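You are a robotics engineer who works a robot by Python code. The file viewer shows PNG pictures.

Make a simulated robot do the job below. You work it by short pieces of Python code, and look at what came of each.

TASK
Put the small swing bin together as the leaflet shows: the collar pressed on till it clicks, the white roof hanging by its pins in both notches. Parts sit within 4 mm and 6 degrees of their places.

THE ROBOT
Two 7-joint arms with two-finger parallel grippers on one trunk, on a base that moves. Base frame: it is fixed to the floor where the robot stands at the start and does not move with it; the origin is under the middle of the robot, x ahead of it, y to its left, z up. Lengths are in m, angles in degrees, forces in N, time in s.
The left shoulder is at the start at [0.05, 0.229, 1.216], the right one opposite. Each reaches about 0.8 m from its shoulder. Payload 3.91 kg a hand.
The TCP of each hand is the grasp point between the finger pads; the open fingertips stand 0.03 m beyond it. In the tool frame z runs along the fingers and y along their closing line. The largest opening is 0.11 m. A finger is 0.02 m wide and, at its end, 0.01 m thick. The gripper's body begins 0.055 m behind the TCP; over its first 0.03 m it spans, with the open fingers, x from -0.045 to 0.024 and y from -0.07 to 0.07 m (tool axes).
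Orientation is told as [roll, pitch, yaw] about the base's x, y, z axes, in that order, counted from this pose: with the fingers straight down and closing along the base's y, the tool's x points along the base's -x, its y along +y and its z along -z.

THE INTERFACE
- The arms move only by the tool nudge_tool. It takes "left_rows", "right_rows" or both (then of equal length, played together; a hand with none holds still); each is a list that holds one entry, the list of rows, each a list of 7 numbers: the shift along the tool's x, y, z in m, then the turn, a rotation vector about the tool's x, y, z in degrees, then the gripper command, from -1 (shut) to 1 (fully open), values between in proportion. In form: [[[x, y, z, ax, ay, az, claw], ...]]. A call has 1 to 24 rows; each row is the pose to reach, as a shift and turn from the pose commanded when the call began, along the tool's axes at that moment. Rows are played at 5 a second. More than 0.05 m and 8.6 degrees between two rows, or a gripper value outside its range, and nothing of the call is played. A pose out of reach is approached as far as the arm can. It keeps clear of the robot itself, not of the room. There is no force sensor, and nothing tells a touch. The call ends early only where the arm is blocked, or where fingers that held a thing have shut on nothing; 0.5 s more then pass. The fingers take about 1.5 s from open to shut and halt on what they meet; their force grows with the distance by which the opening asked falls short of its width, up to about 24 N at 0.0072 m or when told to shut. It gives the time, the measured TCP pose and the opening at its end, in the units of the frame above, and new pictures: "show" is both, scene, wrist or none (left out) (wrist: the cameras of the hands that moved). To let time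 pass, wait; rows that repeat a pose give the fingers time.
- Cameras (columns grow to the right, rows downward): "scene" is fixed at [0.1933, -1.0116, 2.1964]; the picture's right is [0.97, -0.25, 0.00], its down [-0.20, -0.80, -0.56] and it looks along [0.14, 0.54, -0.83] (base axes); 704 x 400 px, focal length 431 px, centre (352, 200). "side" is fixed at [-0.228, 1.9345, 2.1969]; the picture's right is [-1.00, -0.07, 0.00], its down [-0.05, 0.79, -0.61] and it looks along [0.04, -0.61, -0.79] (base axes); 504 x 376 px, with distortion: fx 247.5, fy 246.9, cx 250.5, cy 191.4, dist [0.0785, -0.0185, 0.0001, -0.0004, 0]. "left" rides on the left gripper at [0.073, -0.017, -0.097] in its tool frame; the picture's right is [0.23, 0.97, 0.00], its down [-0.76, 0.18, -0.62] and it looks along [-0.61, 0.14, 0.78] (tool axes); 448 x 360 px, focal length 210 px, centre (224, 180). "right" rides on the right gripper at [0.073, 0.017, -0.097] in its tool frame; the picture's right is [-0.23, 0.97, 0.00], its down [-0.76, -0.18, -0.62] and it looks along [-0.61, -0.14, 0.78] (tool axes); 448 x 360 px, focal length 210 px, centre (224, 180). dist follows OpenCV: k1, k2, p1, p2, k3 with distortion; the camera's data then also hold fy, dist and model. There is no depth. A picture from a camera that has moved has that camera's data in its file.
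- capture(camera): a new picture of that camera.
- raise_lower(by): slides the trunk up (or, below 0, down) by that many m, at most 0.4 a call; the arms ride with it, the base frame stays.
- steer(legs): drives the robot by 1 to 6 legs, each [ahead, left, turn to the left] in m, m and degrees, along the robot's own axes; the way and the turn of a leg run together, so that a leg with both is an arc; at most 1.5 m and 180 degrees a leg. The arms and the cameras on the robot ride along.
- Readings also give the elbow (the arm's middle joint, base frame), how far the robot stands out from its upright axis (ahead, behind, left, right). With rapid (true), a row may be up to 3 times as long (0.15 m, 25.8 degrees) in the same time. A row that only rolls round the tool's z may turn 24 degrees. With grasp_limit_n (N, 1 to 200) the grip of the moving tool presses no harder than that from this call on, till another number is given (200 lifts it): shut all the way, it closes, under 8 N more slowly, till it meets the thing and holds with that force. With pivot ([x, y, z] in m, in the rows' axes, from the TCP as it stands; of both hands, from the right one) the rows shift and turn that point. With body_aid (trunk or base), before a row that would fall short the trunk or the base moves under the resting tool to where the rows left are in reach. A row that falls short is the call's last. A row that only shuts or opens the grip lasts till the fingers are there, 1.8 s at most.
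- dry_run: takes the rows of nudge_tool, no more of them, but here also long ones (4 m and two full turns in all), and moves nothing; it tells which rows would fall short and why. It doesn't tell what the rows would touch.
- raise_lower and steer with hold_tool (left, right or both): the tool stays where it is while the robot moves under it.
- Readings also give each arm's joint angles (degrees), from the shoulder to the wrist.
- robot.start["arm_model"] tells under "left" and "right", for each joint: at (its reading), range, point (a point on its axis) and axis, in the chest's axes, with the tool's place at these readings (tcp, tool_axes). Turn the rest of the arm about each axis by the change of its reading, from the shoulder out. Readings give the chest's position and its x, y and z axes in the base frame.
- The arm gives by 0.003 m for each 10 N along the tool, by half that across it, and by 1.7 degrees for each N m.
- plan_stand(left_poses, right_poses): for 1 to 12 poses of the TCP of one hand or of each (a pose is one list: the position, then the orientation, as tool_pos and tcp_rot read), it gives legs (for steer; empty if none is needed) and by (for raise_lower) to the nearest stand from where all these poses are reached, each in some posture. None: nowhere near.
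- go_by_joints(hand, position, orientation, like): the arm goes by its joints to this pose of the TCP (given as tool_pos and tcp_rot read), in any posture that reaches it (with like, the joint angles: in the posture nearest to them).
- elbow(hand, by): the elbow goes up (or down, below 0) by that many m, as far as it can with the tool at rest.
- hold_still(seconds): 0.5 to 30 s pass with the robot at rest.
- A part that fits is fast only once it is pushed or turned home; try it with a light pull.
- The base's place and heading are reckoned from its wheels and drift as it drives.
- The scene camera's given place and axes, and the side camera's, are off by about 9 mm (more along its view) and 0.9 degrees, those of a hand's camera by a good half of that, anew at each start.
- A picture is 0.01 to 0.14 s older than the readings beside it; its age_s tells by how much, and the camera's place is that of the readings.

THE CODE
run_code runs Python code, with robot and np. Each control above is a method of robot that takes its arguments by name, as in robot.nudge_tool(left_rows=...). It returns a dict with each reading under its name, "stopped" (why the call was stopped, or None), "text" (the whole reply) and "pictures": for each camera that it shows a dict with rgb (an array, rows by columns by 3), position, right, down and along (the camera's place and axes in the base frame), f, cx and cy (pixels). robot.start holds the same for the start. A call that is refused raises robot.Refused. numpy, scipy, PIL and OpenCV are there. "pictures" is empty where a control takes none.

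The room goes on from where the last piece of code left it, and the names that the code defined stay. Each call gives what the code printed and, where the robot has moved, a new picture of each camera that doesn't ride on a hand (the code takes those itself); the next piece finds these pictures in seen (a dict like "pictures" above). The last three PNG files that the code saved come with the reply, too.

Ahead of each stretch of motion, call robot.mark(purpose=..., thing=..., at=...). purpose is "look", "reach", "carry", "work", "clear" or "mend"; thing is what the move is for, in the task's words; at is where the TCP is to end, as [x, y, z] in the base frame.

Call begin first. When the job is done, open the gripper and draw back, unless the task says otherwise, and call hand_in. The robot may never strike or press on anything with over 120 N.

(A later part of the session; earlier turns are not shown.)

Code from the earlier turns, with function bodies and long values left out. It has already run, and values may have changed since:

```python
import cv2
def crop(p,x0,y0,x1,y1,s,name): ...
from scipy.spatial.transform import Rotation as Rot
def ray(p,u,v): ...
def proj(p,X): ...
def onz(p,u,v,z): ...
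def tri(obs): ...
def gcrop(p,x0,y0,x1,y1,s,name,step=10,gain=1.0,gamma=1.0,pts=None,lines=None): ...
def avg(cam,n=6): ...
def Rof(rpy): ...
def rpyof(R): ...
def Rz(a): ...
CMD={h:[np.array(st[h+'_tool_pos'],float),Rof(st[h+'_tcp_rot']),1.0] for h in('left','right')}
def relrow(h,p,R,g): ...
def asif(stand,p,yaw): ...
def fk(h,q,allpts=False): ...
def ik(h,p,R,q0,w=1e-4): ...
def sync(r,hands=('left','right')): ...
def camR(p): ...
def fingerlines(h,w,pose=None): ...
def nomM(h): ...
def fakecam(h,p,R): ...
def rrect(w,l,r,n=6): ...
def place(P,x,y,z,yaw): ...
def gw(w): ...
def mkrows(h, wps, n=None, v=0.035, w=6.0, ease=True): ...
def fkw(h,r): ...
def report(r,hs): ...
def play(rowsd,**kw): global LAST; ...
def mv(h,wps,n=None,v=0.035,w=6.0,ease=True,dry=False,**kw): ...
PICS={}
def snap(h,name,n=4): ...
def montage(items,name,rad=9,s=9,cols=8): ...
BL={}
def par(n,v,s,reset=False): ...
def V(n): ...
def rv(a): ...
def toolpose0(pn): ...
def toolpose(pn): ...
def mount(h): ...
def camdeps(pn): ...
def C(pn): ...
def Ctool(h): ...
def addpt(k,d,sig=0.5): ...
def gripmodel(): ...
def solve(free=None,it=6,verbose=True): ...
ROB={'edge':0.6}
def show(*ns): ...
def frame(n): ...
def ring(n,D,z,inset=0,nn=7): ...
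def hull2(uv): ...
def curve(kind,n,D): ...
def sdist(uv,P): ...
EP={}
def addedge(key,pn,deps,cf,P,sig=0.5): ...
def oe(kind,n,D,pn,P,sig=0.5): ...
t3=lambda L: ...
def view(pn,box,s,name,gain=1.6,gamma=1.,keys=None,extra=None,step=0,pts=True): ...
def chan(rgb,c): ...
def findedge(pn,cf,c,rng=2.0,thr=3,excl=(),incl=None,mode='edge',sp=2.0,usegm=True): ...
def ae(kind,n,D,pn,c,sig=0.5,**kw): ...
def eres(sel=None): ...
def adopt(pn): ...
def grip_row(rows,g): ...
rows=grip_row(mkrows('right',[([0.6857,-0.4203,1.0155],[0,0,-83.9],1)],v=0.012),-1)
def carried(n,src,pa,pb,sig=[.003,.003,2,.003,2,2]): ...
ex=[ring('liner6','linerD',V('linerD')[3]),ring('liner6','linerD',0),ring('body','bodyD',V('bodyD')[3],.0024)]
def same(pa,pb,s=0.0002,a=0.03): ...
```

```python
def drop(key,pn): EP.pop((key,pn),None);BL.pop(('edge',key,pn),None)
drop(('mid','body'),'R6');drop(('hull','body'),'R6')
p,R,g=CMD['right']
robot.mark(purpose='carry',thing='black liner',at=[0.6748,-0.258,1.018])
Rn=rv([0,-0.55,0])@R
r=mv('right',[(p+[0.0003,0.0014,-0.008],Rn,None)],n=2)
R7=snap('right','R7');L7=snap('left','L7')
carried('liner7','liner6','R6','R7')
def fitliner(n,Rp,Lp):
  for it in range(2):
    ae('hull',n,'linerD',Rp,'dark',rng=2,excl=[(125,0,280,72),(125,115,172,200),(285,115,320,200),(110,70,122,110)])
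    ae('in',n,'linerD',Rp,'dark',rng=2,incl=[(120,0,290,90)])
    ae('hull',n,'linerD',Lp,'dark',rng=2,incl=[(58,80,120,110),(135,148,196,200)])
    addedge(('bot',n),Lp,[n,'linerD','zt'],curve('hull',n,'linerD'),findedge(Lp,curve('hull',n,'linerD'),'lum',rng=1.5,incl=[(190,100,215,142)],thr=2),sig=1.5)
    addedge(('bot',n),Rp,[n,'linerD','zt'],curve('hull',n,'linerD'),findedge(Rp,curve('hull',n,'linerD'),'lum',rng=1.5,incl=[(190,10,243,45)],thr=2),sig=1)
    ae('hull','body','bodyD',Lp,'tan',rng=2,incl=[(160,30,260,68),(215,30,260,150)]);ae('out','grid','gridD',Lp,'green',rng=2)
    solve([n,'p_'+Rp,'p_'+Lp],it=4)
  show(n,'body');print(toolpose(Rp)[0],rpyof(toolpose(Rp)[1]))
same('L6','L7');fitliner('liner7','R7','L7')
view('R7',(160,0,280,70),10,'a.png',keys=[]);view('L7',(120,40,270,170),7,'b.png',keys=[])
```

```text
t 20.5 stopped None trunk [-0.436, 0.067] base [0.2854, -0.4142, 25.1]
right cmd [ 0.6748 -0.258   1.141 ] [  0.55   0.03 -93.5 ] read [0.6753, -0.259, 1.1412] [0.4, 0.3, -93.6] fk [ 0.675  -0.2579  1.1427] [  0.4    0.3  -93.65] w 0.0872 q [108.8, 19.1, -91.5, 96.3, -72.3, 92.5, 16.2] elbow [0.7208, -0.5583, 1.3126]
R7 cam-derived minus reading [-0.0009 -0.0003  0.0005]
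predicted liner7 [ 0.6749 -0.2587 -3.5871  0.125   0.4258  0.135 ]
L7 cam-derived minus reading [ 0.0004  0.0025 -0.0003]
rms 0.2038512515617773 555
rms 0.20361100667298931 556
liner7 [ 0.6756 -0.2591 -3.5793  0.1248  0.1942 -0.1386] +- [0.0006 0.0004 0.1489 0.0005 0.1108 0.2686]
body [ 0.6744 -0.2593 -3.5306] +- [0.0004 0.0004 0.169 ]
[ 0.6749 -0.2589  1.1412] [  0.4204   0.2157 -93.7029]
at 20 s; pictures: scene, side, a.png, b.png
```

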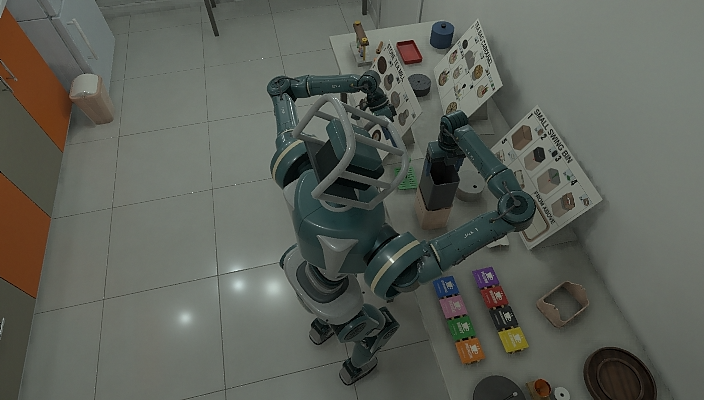

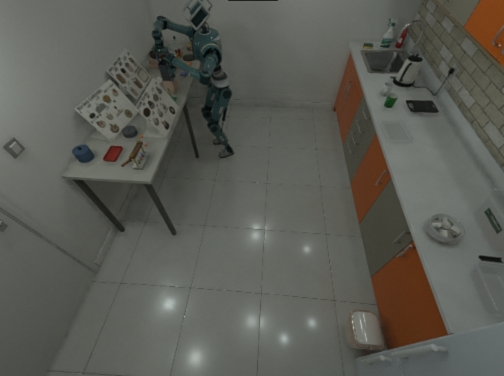

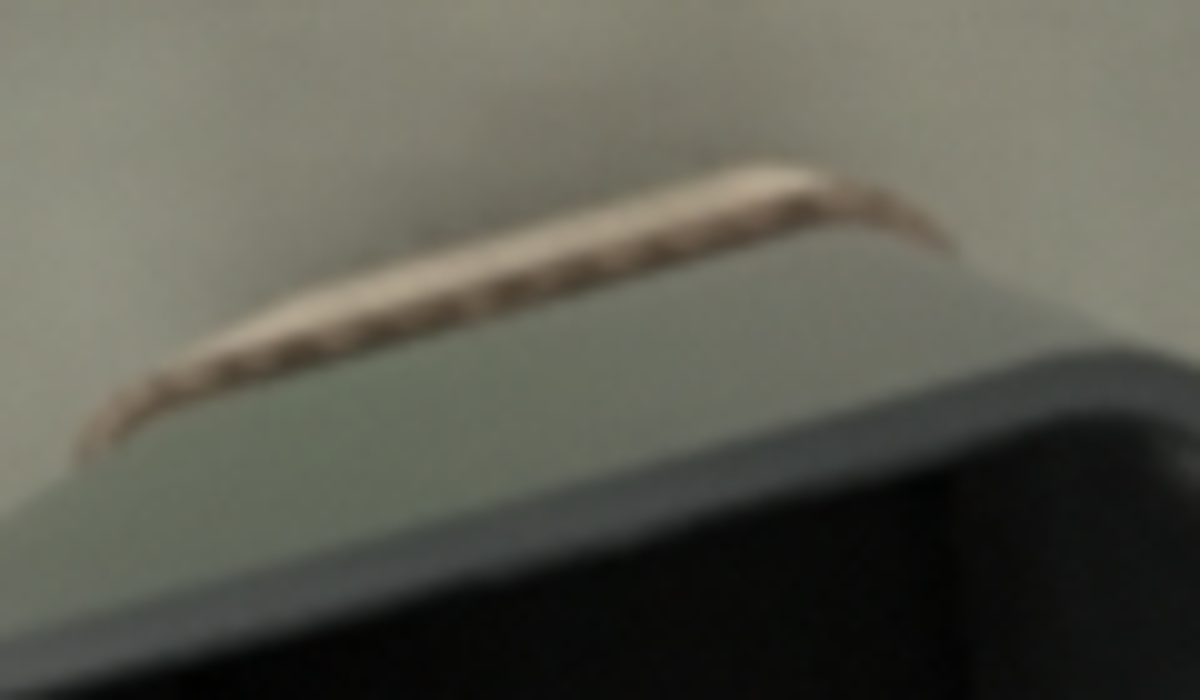

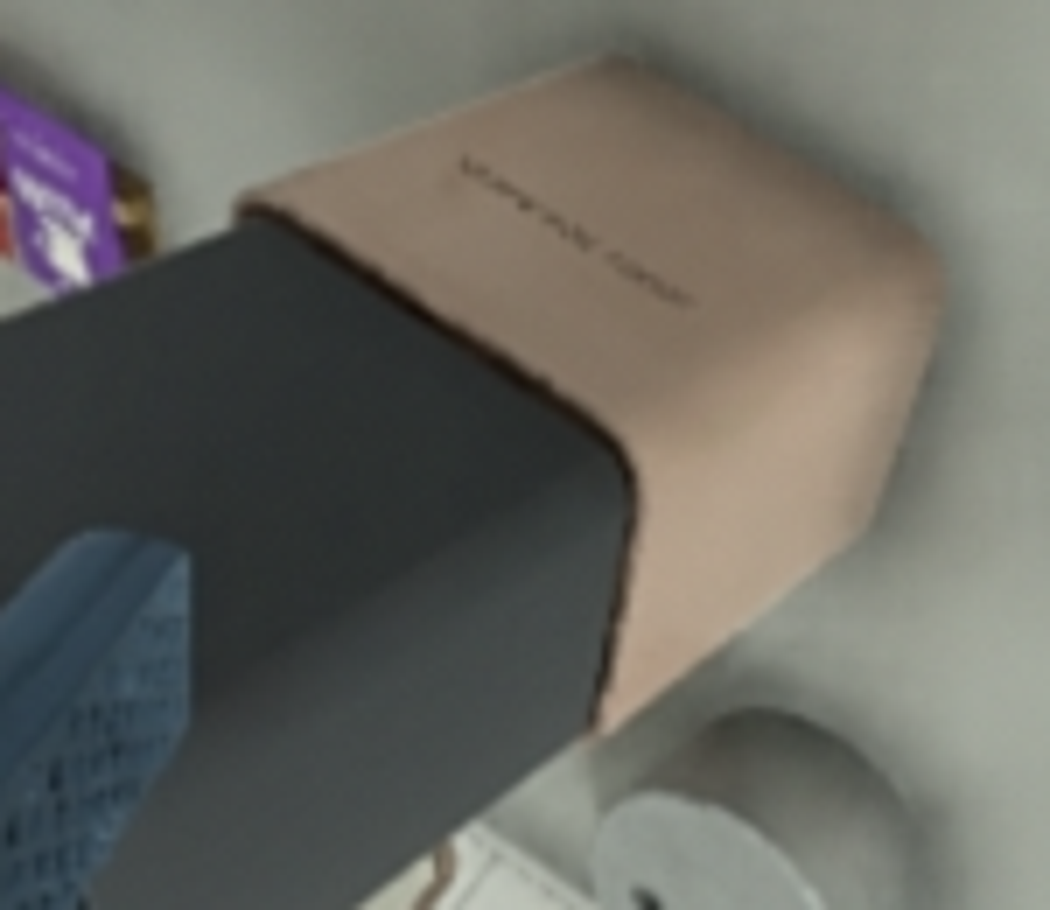

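```python
p,R,g=CMD['right']
r=mv('right',[(p+[-0.0006,-0.0001,-0.002],None,None),(p+[-0.0007,-0.0002,-0.025],None,None)],n=4)
R8=snap('right','R8',2);L8=snap('left','L8',2)
carried('liner8','liner7','R7','R8')
ex=[ring('liner8','linerD',V('linerD')[3]),ring('body','bodyD',V('bodyD')[3])]
view('R8',(80,0,340,240),3,'a.png',extra=ex);view('L8',(40,30,280,200),4,'b.png',extra=ex)
```

```text
t 21.6 stopped None trunk [-0.436, 0.067] base [0.2854, -0.4142, 25.1]
right cmd [ 0.6741 -0.2582  1.116 ] [  0.55   0.03 -93.5 ] read [0.6746, -0.2589, 1.1168] [0.4, 0.3, -93.6] fk [ 0.6743 -0.2578  1.1178] [  0.39   0.21 -93.61] w 0.0872 q [106.6, 19.3, -93.1, 97.9, -74.6, 90.2, 17.0] elbow [0.7247, -0.5547, 1.3012]
R8 cam-derived minus reading [-0.0011 -0.      0.0002]
predicted liner8 [ 0.6746 -0.2589 -3.5193  0.1005  0.2725 -0.0877]
L8 cam-derived minus reading [ 0.0005  0.0025 -0.0003]
at 22 s; pictures: scene, side, a.png, b.png
```

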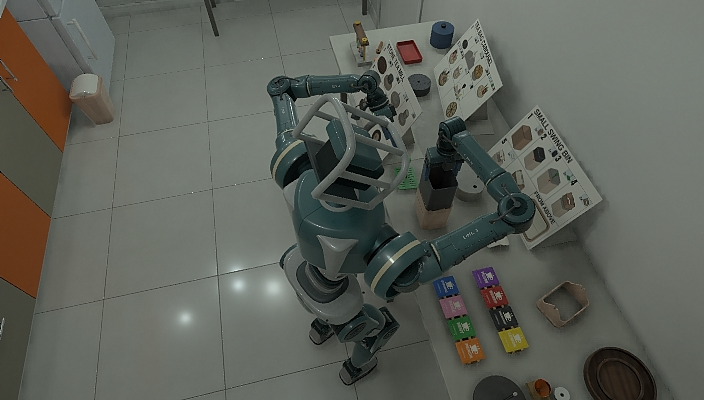

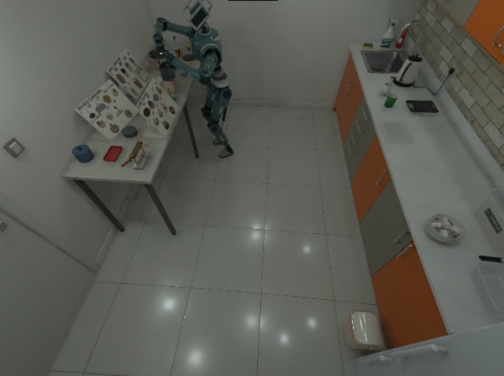

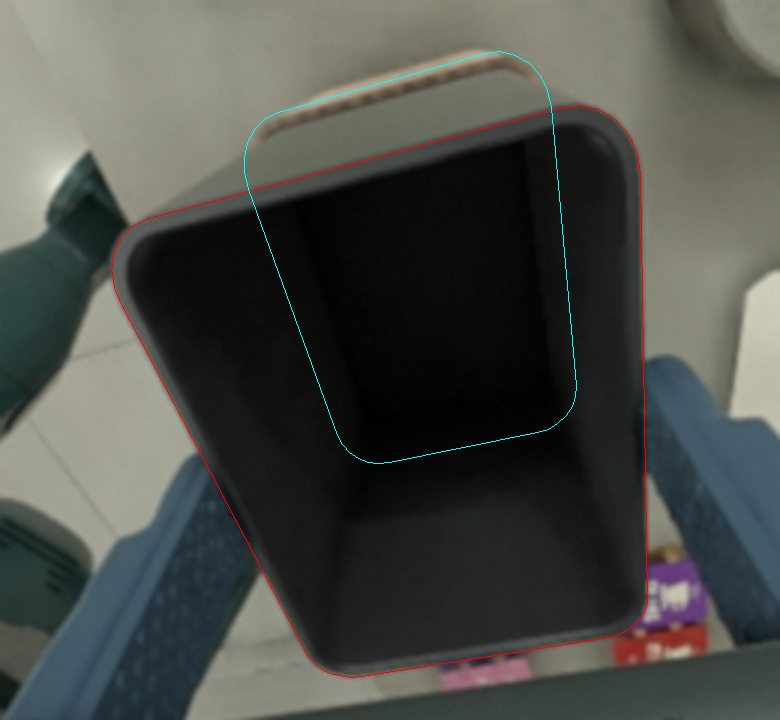

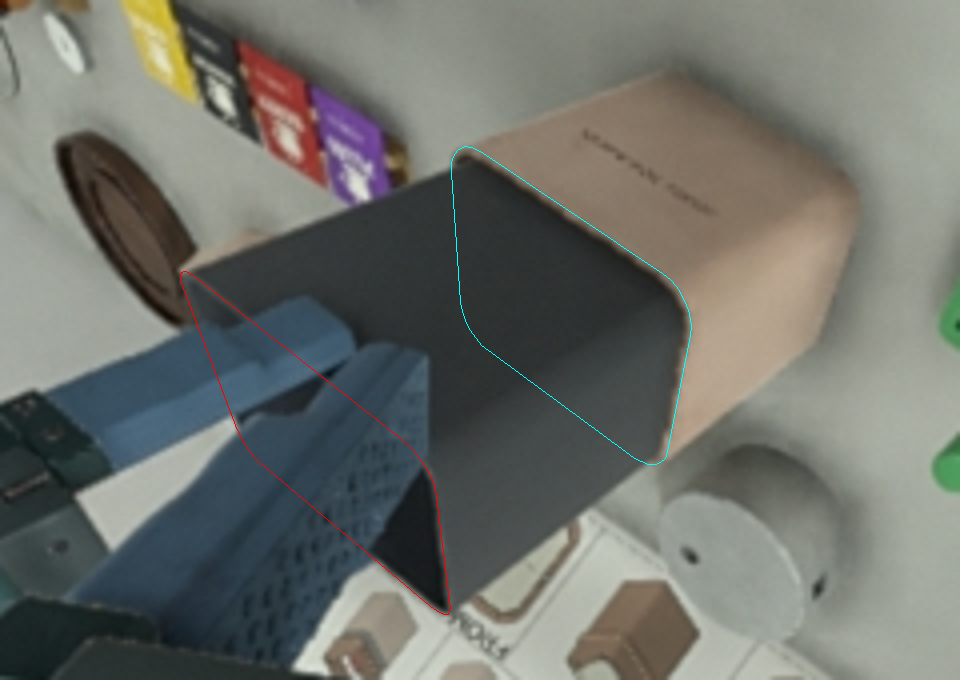

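```python
p,R,g=CMD['right']
rows=mkrows('right',[(p+[0,-0.0002,-0.0985],rv([0,0.1,0])@R,None)],n=8)
r=play({'right':grip_row(rows,1.0)})
R9=snap('right','R9');L9=snap('left','L9')
carried('liner9','liner8','R8','R9')
par('body9',V('body'),[.005,.005,3])
same('L7','L9')
for it in range(2):
    ae('hull','liner9','linerD','R9','dark',rng=2.5,excl=[(125,0,280,72),(110,70,122,110)]);ae('in','liner9','linerD','R9','dark',rng=2.5,incl=[(120,0,290,90)])
    ae('in','liner9','linerD','L9','dark',rng=2,thr=2,incl=[(160,60,215,140)]);ae('out','liner9','linerD','L9','dark',rng=2,thr=12)
    ae('hull','body9','bodyD','L9','tan',rng=2,incl=[(160,30,260,68),(215,30,260,150)]);ae('out','grid','gridD','L9','green',rng=2)
    solve(['liner9','body9','p_R9','p_L9'],it=4)
show('liner9','body9','p_R9')
view('R9',(0,0,448,260),3,'a.png',extra=[ring('body9','bodyD',V('bodyD')[3])]);view('L9',(60,30,380,200),4,'b.png')
```

```text
t 23.7 stopped None trunk [-0.436, 0.067] base [0.2854, -0.4142, 25.1]
right cmd [ 0.6741 -0.2584  1.0175] [  0.45   0.03 -93.5 ] read [0.6741, -0.2588, 1.0192] [0.4, 0.2, -93.6] fk [ 0.6733 -0.2573  1.0199] [  0.35   0.26 -93.57] w 0.1101 q [97.4, 19.1, -99.7, 100.5, -84.8, 81.5, 19.2] elbow [0.7327, -0.549, 1.2512]
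R9 cam-derived minus reading [-0.0016 -0.0004 -0.0013]
predicted liner9 [ 0.674  -0.2594 -3.525   0.0021  0.1177 -0.139 ]
L9 cam-derived minus reading [ 0.0005  0.0025 -0.0004]
rms 0.22762881293392842 627
rms 0.24032078321758985 623
liner9 [ 0.674  -0.259  -3.509   0.004   0.2351  0.1846] +- [0.0008 0.0007 0.1404 0.0005 0.1738 0.2502]
body9 [ 0.6744 -0.2592 -3.6992] +- [0.0003 0.0004 0.6155]
p_R9 [ 0.0003 -0.0001 -0.0002  0.0096  0.0053 -0.0036] +- [0.0005 0.0005 0.0005 0.0961 0.0982 0.0983]
at 24 s; pictures: scene, side, a.png, b.png
```

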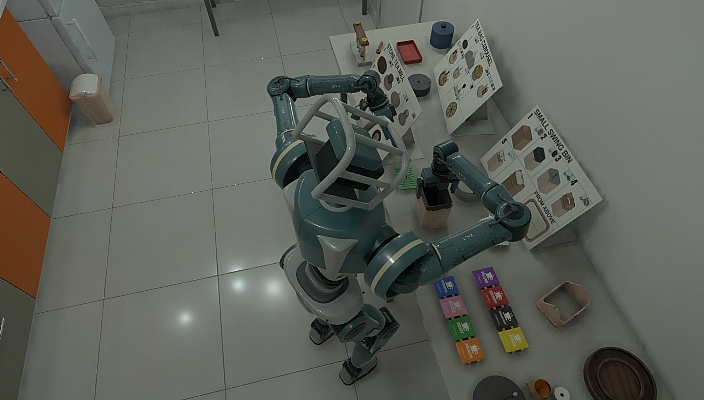

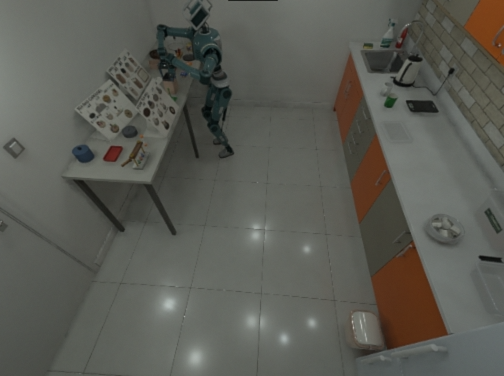

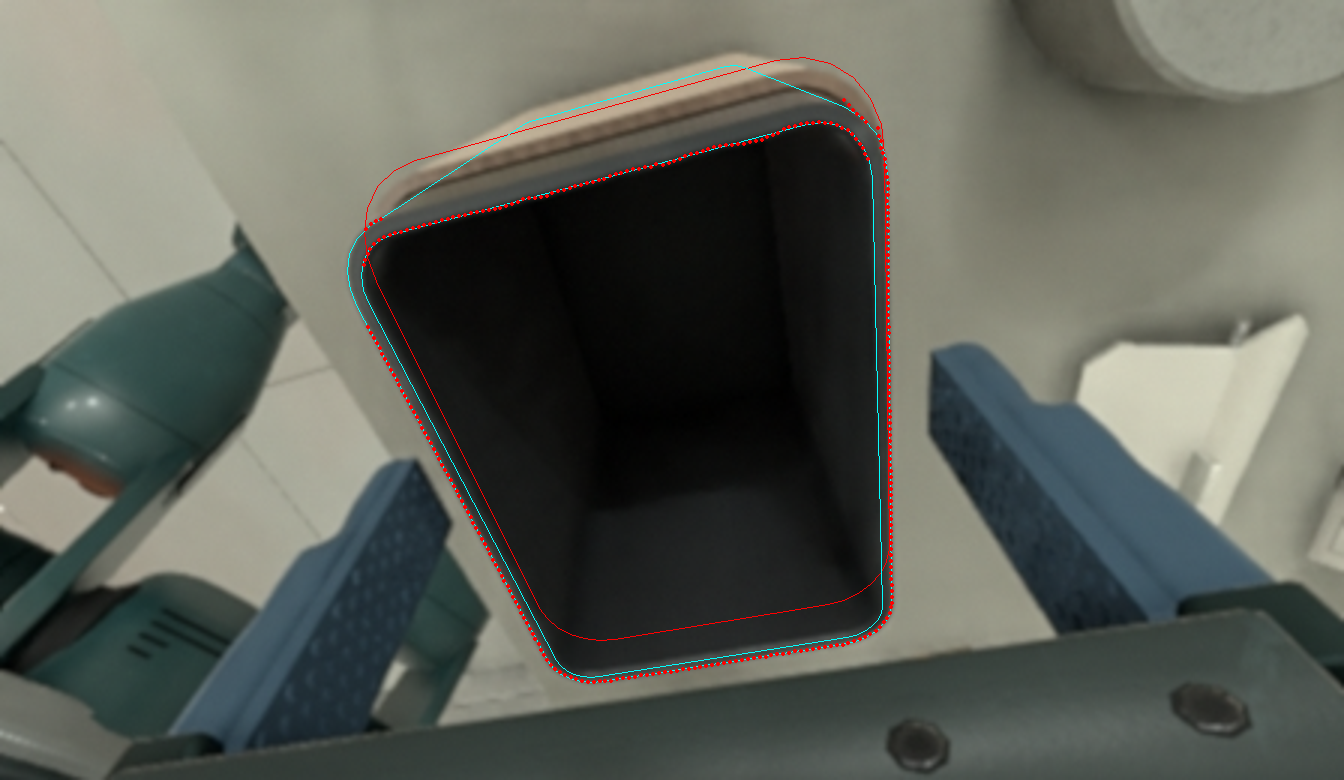

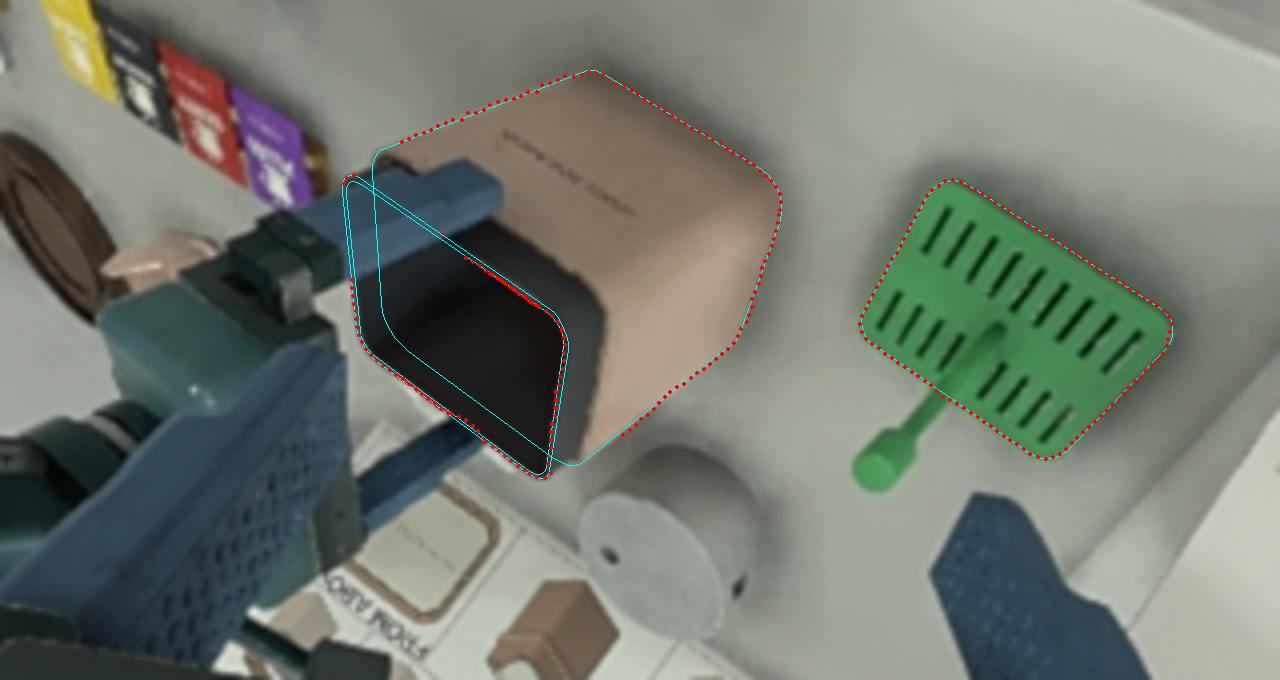

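```python
def onaxis(pn,u,v,xy):
    o,d=ray(C(pn),u,v);t=((np.array(xy)-o[:2])@d[:2])/(d[:2]@d[:2]);return o+t*d,t
print('knob top',onaxis('L9',278.5,148,V('grid')[:2]),'knob bottom',onaxis('L9',284.3,141.7,V('grid')[:2]))
print(tri([(C('L9'),278.5,148),(C('SC'),409,158.7)]))
gcrop(PICS['R1'],100,100,185,185,11,'a.png',gain=1.5)
gcrop(PICS['L2'],75,75,145,145,12,'b.png',gain=1.3)
gcrop(PICS['L2'],120,130,260,225,9,'c.png',gain=1.3,step=0)
```

```text
knob top (array([ 0.6384, -0.0872,  0.9843]), np.float64(0.28629928927276516)) knob bottom (array([ 0.6384, -0.0869,  0.9671]), np.float64(0.2996011472968416))
(array([ 0.6375, -0.0865,  0.9868]), [array([-0.1,  0.8]), array([-0.2,  0.2])])
at 24 s; pictures: a.png, b.png, c.png
```

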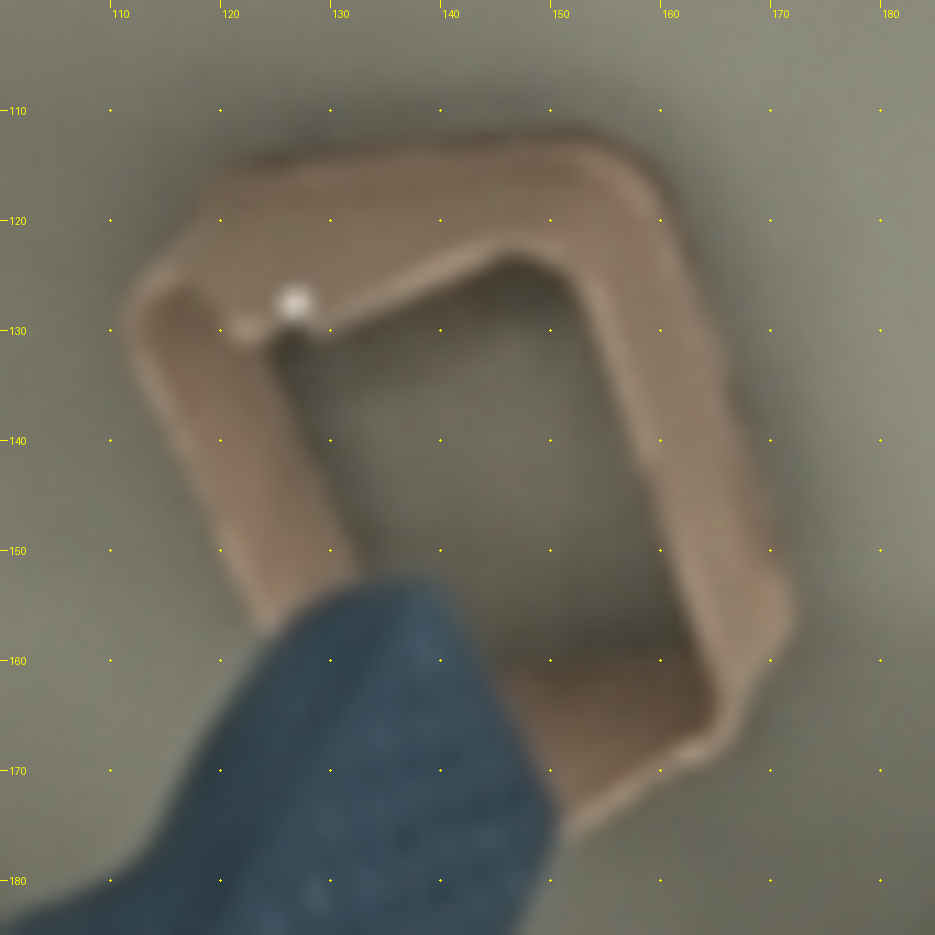

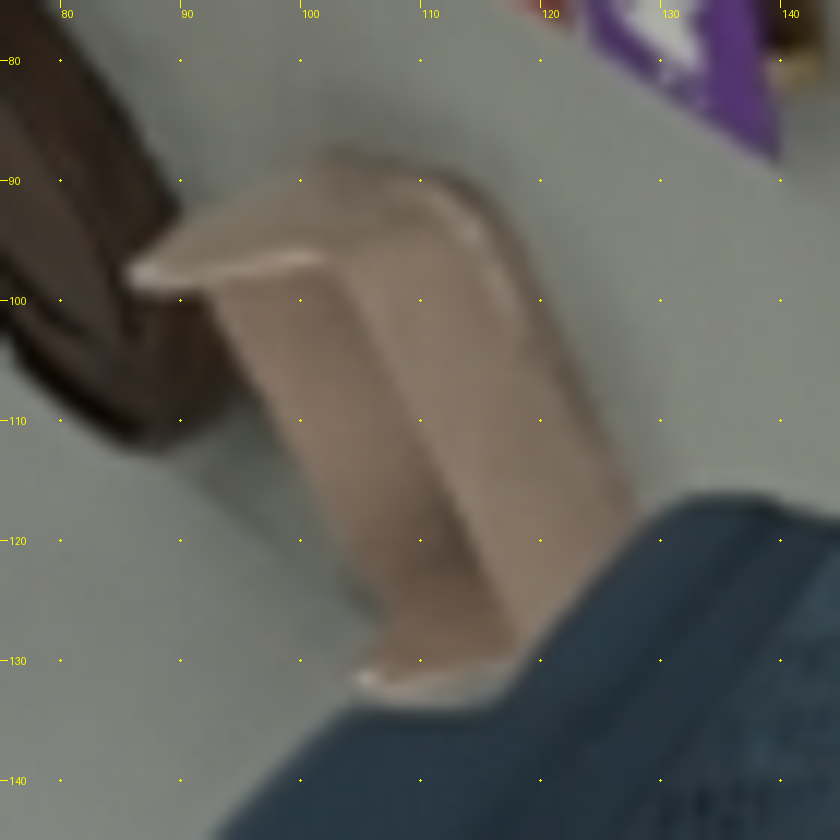

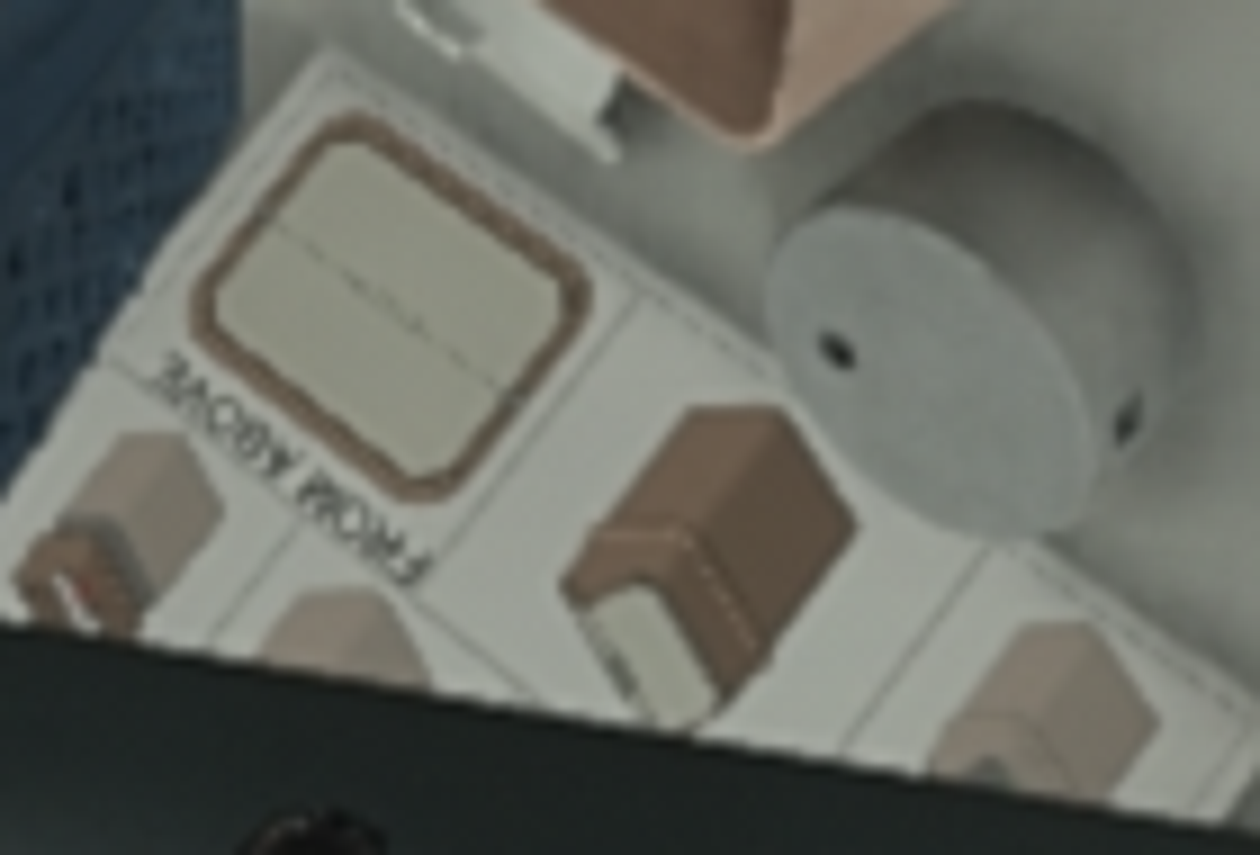

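```python
n1,e1=tri([(C('SC'),556.3,307.3),(C('R1'),125.5,130),(C('L2'),86.8,97.8)]);n2,e2=tri([(C('SC'),583,287),(C('L2'),105.3,131.6)])
print(n1,e1,n2,e2,(n1+n2)/2,np.degrees(np.arctan2(*(n2-n1)[1::-1])),np.linalg.norm(n2-n1))
print(tri([(C('SC'),563,321.5),(C('R1'),112.5,127.5)]),tri([(C('SC'),542.5,299.5),(C('R1'),149.5,122.5),(C('L2'),102.3,96.5)]),tri([(C('SC'),566.5,281.3),(C('R1'),165.5,166.5),(C('L2'),118,129.5)]))
cc=(n1+n2)/2;cy=np.degrees(np.arctan2(*(n2-n1)[1::-1]))
rw=[([0.6745,-0.259,1.05],[0.3,0,-93.5],1),([0.70,-0.31,1.085],[0,0,-100],1),([0.86,-0.56,1.06],[0,0,-138],1),([cc[0],cc[1],0.995],[0,0,cy-180],1)]
rr=mkrows('right',rw,v=0.04);print(len(rr))
adopt('L9')
lw=[([0.615,-0.085,1.09],[-8,-4,-3],gw(0.07)),([0.6385,-0.087,1.04],[0,0,-6.3],gw(0.05))]
lr=mkrows('left',lw,n=len(rr)-5);lr=np.vstack([np.tile([0,0,0,0,0,0,1.],(5,1)),lr])
print(robot.dry_run(right_rows=[rr.tolist()],left_rows=[lr.tolist()])['text'])
print(robot.dry_run(right_rows=[rr.tolist()+[relrow('right',[cc[0],cc[1],0.905],Rof([0,0,cy-180]),1)]],left_rows=[lr.tolist()+[relrow('left',[0.6385,-0.087,0.99],Rof([0,0,-6.3]),0)]])['text'])
```

```text
[ 0.9015 -0.7094  0.9379] [array([-0.3,  0.3]), array([-0.1, -0.3]), array([0.1, 0.6])] [ 1.0143 -0.6705  0.9378] [array([-0.1,  0.1]), array([-0. ,  0.2])] [ 0.9579 -0.69    0.9378] 19.011594631889345 0.11928828892525796
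(array([ 0.9176, -0.7467,  0.9085]), [array([ 0.3, -0.1]), array([ 0. , -0.5])]) (array([ 0.8893, -0.6697,  0.9083]), [array([-0.1,  0.4]), array([ 0.4, -0.4]), array([-0.1,  0.6])]) (array([ 0.9946, -0.6319,  0.9099]), [array([ 0.5, -0.3]), array([ 0.2, -0.4]), array([-0. , -0.3])])
16
adopt left [ 0.554  -0.0853  1.1301] [-33.04 -13.97   5.15] diff [-0.001  -0.0003  0.0001]
every row is in reach
every row is in reach
at 24 s; pictures: scene, side
```

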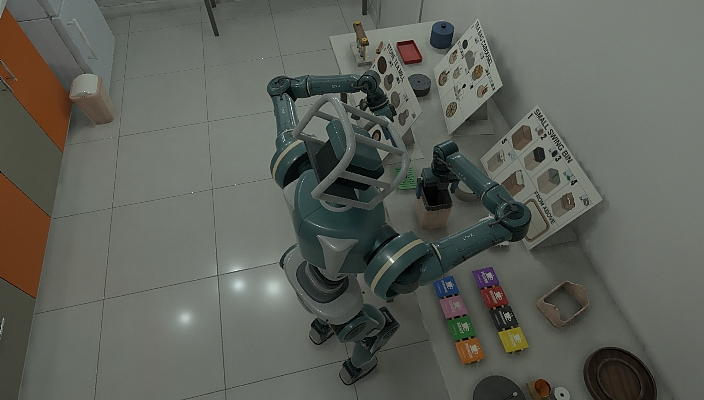

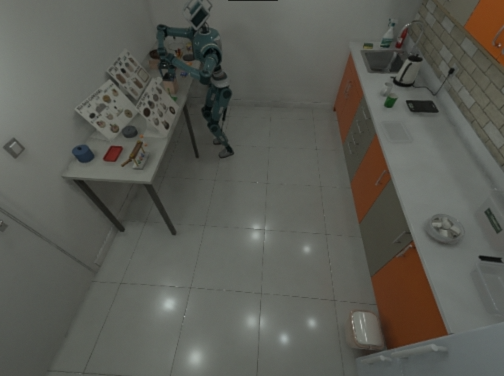

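```python
def onplane(c,u,v,ax,val):
    o,d=ray(c,u,v);return o+d*(val-o[ax])/d[ax]
print('rail ends',onplane(Ctool('left'),63,189.5,0,.0227),onplane(Ctool('left'),378,240,0,.0227),onplane(Ctool('left'),15,240,0,.0227),onplane(Ctool('left'),414,297,0,.0227))
def planeof(pn,a,b):
    c=C(pn);o,d1=ray(c,*a);_,d2=ray(c,*b);n=np.cross(d1,d2);return o,n/np.linalg.norm(n)
for pn,a,b in(('L2',(414.5,81.5),(342.3,187)),('L1',(346.7,132),(340.3,183))):
    o,n=planeof(pn,a,b);o2,d=ray(C('SC'),422,111);print('leaflet top corner',o2+d*((o-o2)@n)/(d@n))
```

```text
rail ends [ 0.0227 -0.0542 -0.0546] [ 0.0227  0.0536 -0.0531] [ 0.0227 -0.0544 -0.0724] [ 0.0227  0.0532 -0.073 ]
leaflet top corner [ 0.6977 -0.0037  1.1314]
leaflet top corner [0.7092 0.0201 1.1063]
at 24 s; pictures: none, as the robot has not moved
```

```python
robot.mark(purpose='reach',thing='green drain grid',at=[0.6385,-0.087,1.04])
r=play({'right':rr,'left':lr})
R10=snap('right','R10');L10=snap('left','L10');PICS['SC10']=dict(avg('scene',3),hand='scene')
def circ(x,y,z,r): a=np.linspace(0,2*np.pi,25);return np.stack([x+r*np.cos(a),y+r*np.sin(a),z+0*a],1)
view('L10',(0,0,448,260),3,'a.png',gain=1.3,extra=[ring('grid','gridD',V('gridD')[3]),circ(.6385,-.087,.985,.0075)],step=50)
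view('R10',(0,0,448,260),3,'b.png',gain=1.3,extra=[place(rrect(.095,.123,.016),cc[0],cc[1],.909,cy-90)],step=50)
```

```text
t 27.5 stopped None trunk [-0.436, 0.067] base [0.2854, -0.4142, 25.1]
right cmd [ 0.9579 -0.69    0.995 ] [   0.      0.   -160.99] read [0.9568, -0.6907, 0.9949] [0.2, -0.2, -160.9] fk [ 0.9564 -0.6898  0.996 ] [   0.19   -0.23 -160.94] w 0.1101 q [94.9, 65.9, -103.9, 64.7, -84.3, 82.6, 4.3] elbow [0.6761, -0.7892, 1.2238]
left cmd [ 0.6385 -0.087   1.04  ] [ 0.   0.  -6.3] read [0.6399, -0.088, 1.0404] [0.0, 0.0, -6.4] fk [ 0.64   -0.0852  1.0415] [ 0.03 -0.04 -6.4 ] w 0.0497 q [89.1, 38.2, -86.1, 101.0, -90.1, 93.4, -148.8] elbow [0.3893, 0.0801, 1.2138]
L10 cam-derived minus reading [-0.0013  0.0022 -0.0006]
R10 cam-derived minus reading [-0.0008 -0.0001 -0.0003]
at 28 s; pictures: scene, side, a.png, b.png
```

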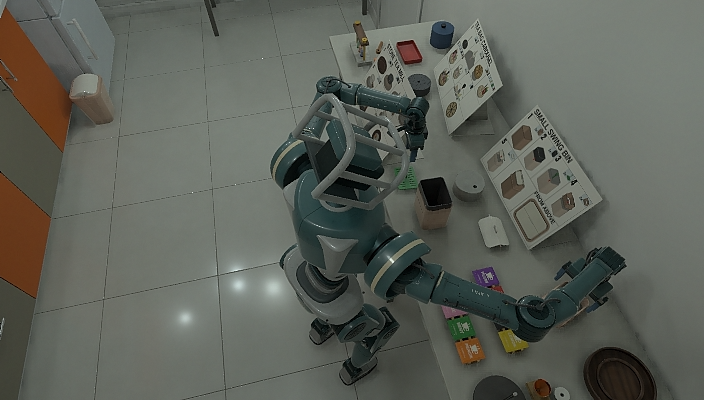

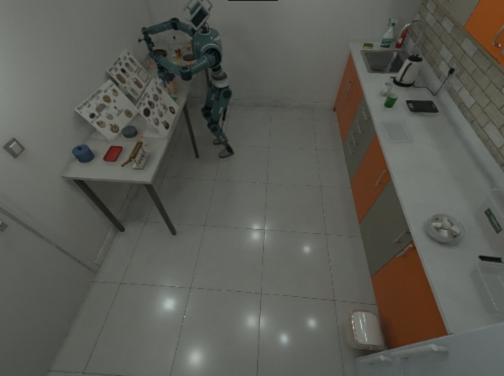

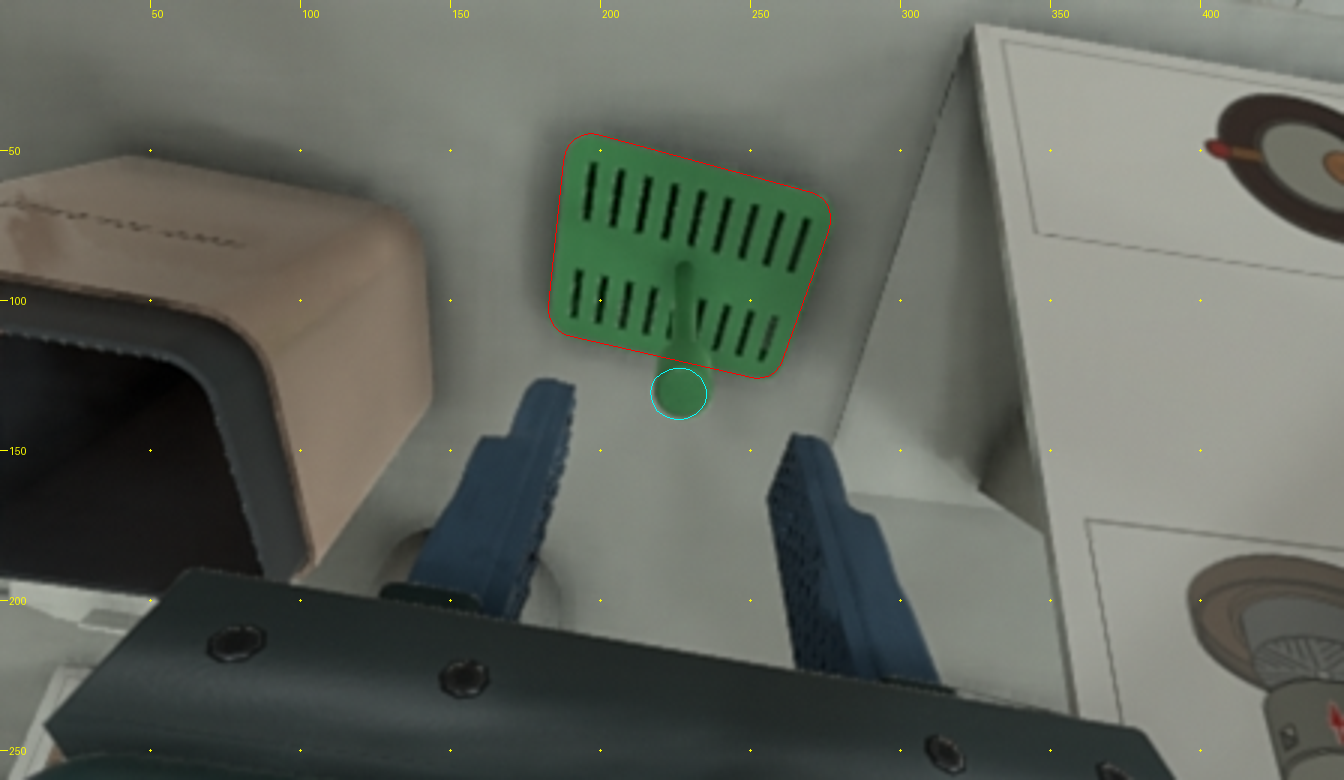

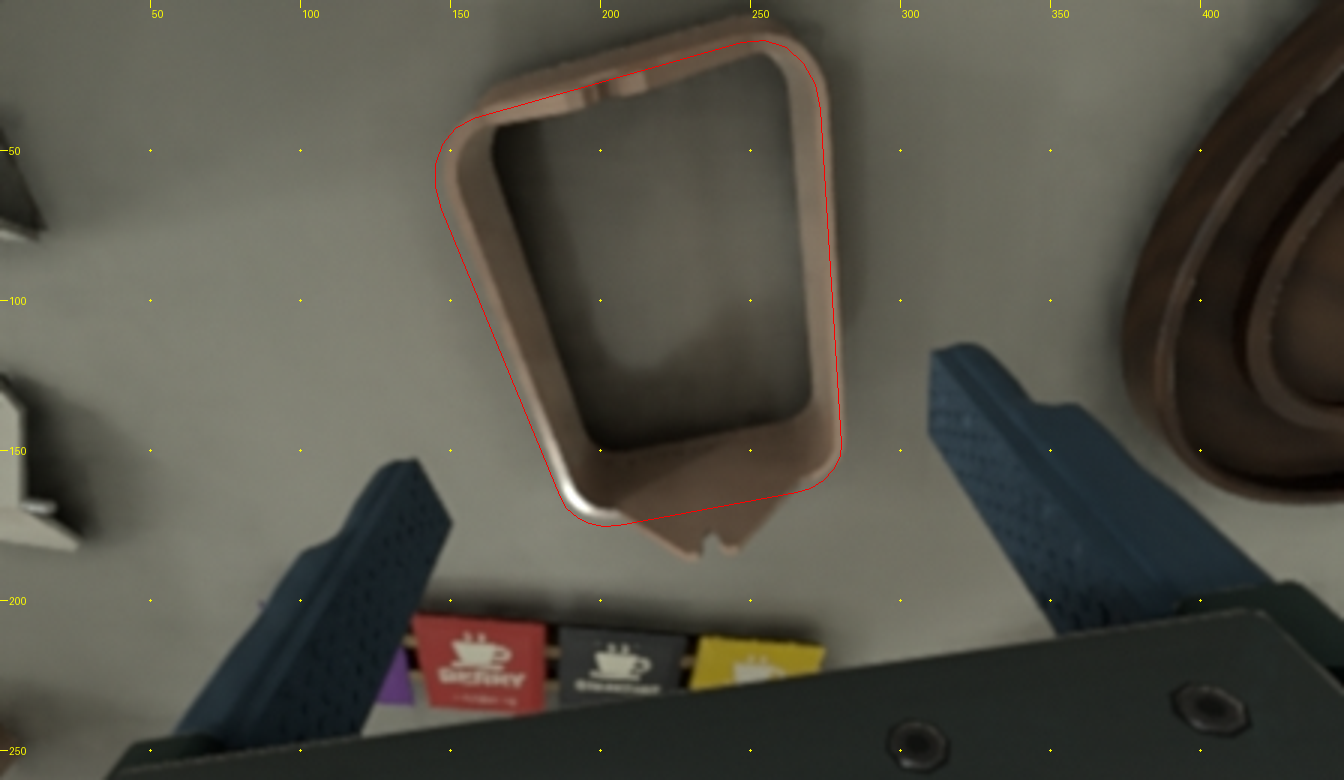

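```python
addpt('leaf2',{'L10':(324.8,8)});addpt('red++',{'R10':(137.7,204.5)});addpt('red+-',{'R10':(182,207.8)});addpt('yel++',{'R10':(233.3,212)});addpt('yel+-',{'R10':(275.5,215.7)})
for it in range(2):
    ae('out','grid','gridD','L10','green',rng=2)
    ae('hull','body9','bodyD','L10','tan',rng=2.5,incl=[(0,40,160,90),(108,60,160,190)])
    ae('in','body9','bodyD','L10','dark',rng=2.5,incl=[(84,100,110,185)],sig=1)
    ae('in','liner9','linerD','L10','dark',rng=2.5,incl=[(0,100,95,185)],thr=2)
    solve(it=3)
show('m_left','m_right','zt','body','body9','liner9','linerD','grid','gridD','p_L10','p_R10');eres(['L10'])
print(toolpose('L10')[0],rpyof(toolpose('L10')[1]))
print(tri([(C('L9'),278.5,148),(C('L10'),227.2,131.4)]))
view('L10',(0,30,290,210),4.5,'a.png')
```

```text
rms 0.25910064084789936 5343
rms 0.25895975728030796 5357
m_left [ 0.0012  0.0013 -0.0041  1.092  -0.4406  0.0896] +- [0.0003 0.0002 0.0007 0.0539 0.0669 0.0644]
m_right [-0.0045 -0.0011  0.0066 -0.0597 -0.4163 -0.3688] +- [0.0003 0.0002 0.0007 0.0509 0.0746 0.0648]
zt [0.8617] +- [0.0007]
body [ 0.6745 -0.2595 -3.5338] +- [0.0003 0.0003 0.1656]
body9 [ 0.6744 -0.2594 -3.672 ] +- [0.0004 0.0004 0.2727]
liner9 [ 0.6741 -0.2587 -3.5677  0.004   0.1391  0.1552] +- [0.0008 0.0007 0.1477 0.0005 0.1888 0.2542]
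linerD [0.0861 0.114  0.0111 0.1371 0.0022] +- [0.0002 0.0002 0.0001 0.0003 0.    ]
grid [ 0.6386 -0.0867 -6.3114 -0.      0.     -0.    ] +- [0.0005 0.0004 0.1696 0.     0.001  0.001 ]
gridD [0.0773 0.1054 0.0113 0.008  0.13   0.007 ] +- [0.0003 0.0003 0.0005 0.0007 0.03   0.003 ]
p_L10 [-0.0003 -0.0006  0.0009 -0.017  -0.0134  0.0366] +- [0.0004 0.0004 0.0004 0.0864 0.0853 0.0753]
p_R10 [-0.0001  0.0001  0.0004  0.013   0.0225 -0.0039] +- [0.0007 0.0007 0.0007 0.0981 0.0972 0.0967]
('out', 'grid') L10 137 med -0.08 mad 0.19
('hull', 'body9') L10 90 med -0.03 mad 0.19
('in', 'body9') L10 10 med -0.59 mad 0.67
('in', 'liner9') L10 49 med 0.08 mad 0.18
[ 0.639  -0.0876  1.041 ] [-0.0218 -0.0608 -6.3875]
(array([ 0.6392, -0.087 ,  0.9834]), [array([0.1, 0.1]), array([-0.2, -0.2])])
at 28 s; pictures: a.png
```

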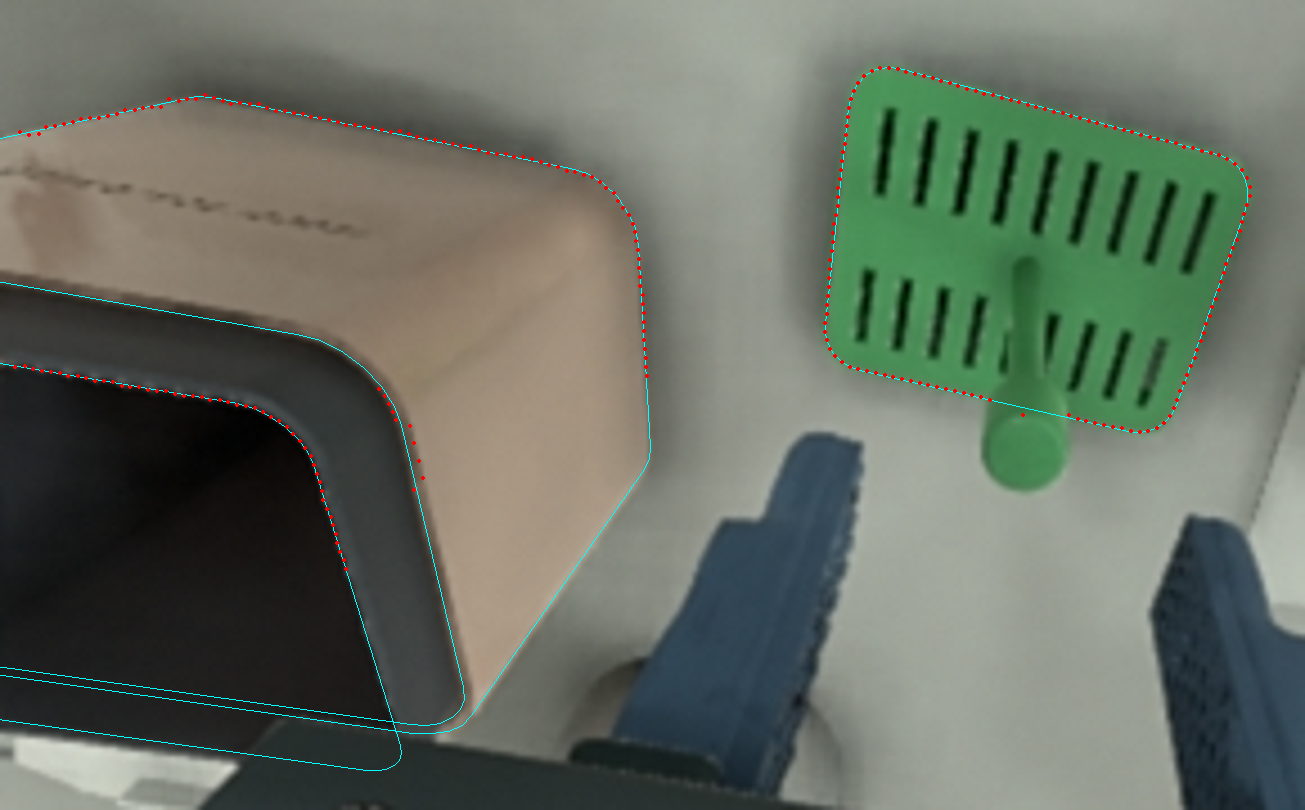

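```python
adopt('L10')
robot.mark(purpose='reach',thing='green drain grid',at=[0.6388,-0.0868,0.991])
r=mv('left',[([0.6388,-0.0868,0.991],[0,0,-6.3],gw(0.034))],v=0.015)
L11=snap('left','L11',2)
ae('out','grid','gridD','L11','green',rng=2.5,excl=[(170,120,270,200)]);solve(['p_L11']);P,cf=EP[(('out','grid'),'L11')]
print(len(P),np.median(abs(sdist(cf(C('L11')),P))),toolpose('L11')[0])
if len(P)>90 and np.linalg.norm(toolpose('L11')[0][:2]-[0.6388,-0.0868])<0.0015:
    r=play({'left':np.array([[0,0,0,0,0,0,-1.]])})
    L12=snap('left','L12',3)
    view('L12',(0,0,448,260),3,'a.png',gain=1.3,extra=[ring('grid','gridD',V('gridD')[3]),circ(.6388,-.0868,.984,.0075)])
else: view('L11',(0,0,448,260),3,'a.png',gain=1.3)
```

```text
adopt left [ 0.639  -0.0876  1.041 ] [-0.02 -0.06 -6.39] diff [ 0.0005 -0.0006  0.001 ]
t 28.8 stopped None trunk [-0.436, 0.067] base [0.2854, -0.4142, 25.1]
left cmd [ 0.6388 -0.0868  0.991 ] [ 0.   0.  -6.3] read [0.6403, -0.0846, 0.9899] [-0.1, 0.1, -6.3] fk [ 0.6397 -0.0846  0.9911] [-0.04  0.09 -6.44] w 0.035 q [84.1, 38.2, -88.7, 100.6, -94.9, 88.6, -149.2] elbow [0.3882, 0.0817, 1.1917]
L11 cam-derived minus reading [-0.0013 -0.001   0.0001]
rms 0.173999896498118 111
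111 0.1457196779890074 [ 0.6392 -0.0865  0.9898]
t 29.6 stopped None trunk [-0.436, 0.067] base [0.2854, -0.4142, 25.1]
left cmd [ 0.6388 -0.0868  0.991 ] [ 0.   0.  -6.3] read [0.6398, -0.085, 0.9909] [-0.1, 0.1, -6.3] fk [ 0.6398 -0.0847  0.9918] [-0.08  0.06 -6.44] w 0.0148 q [84.2, 38.2, -88.7, 100.6, -94.8, 88.6, -149.2] elbow [0.3882, 0.0817, 1.1917]
L12 cam-derived minus reading [ 0.0002 -0.0001 -0.0019]
at 30 s; pictures: scene, side, a.png
```

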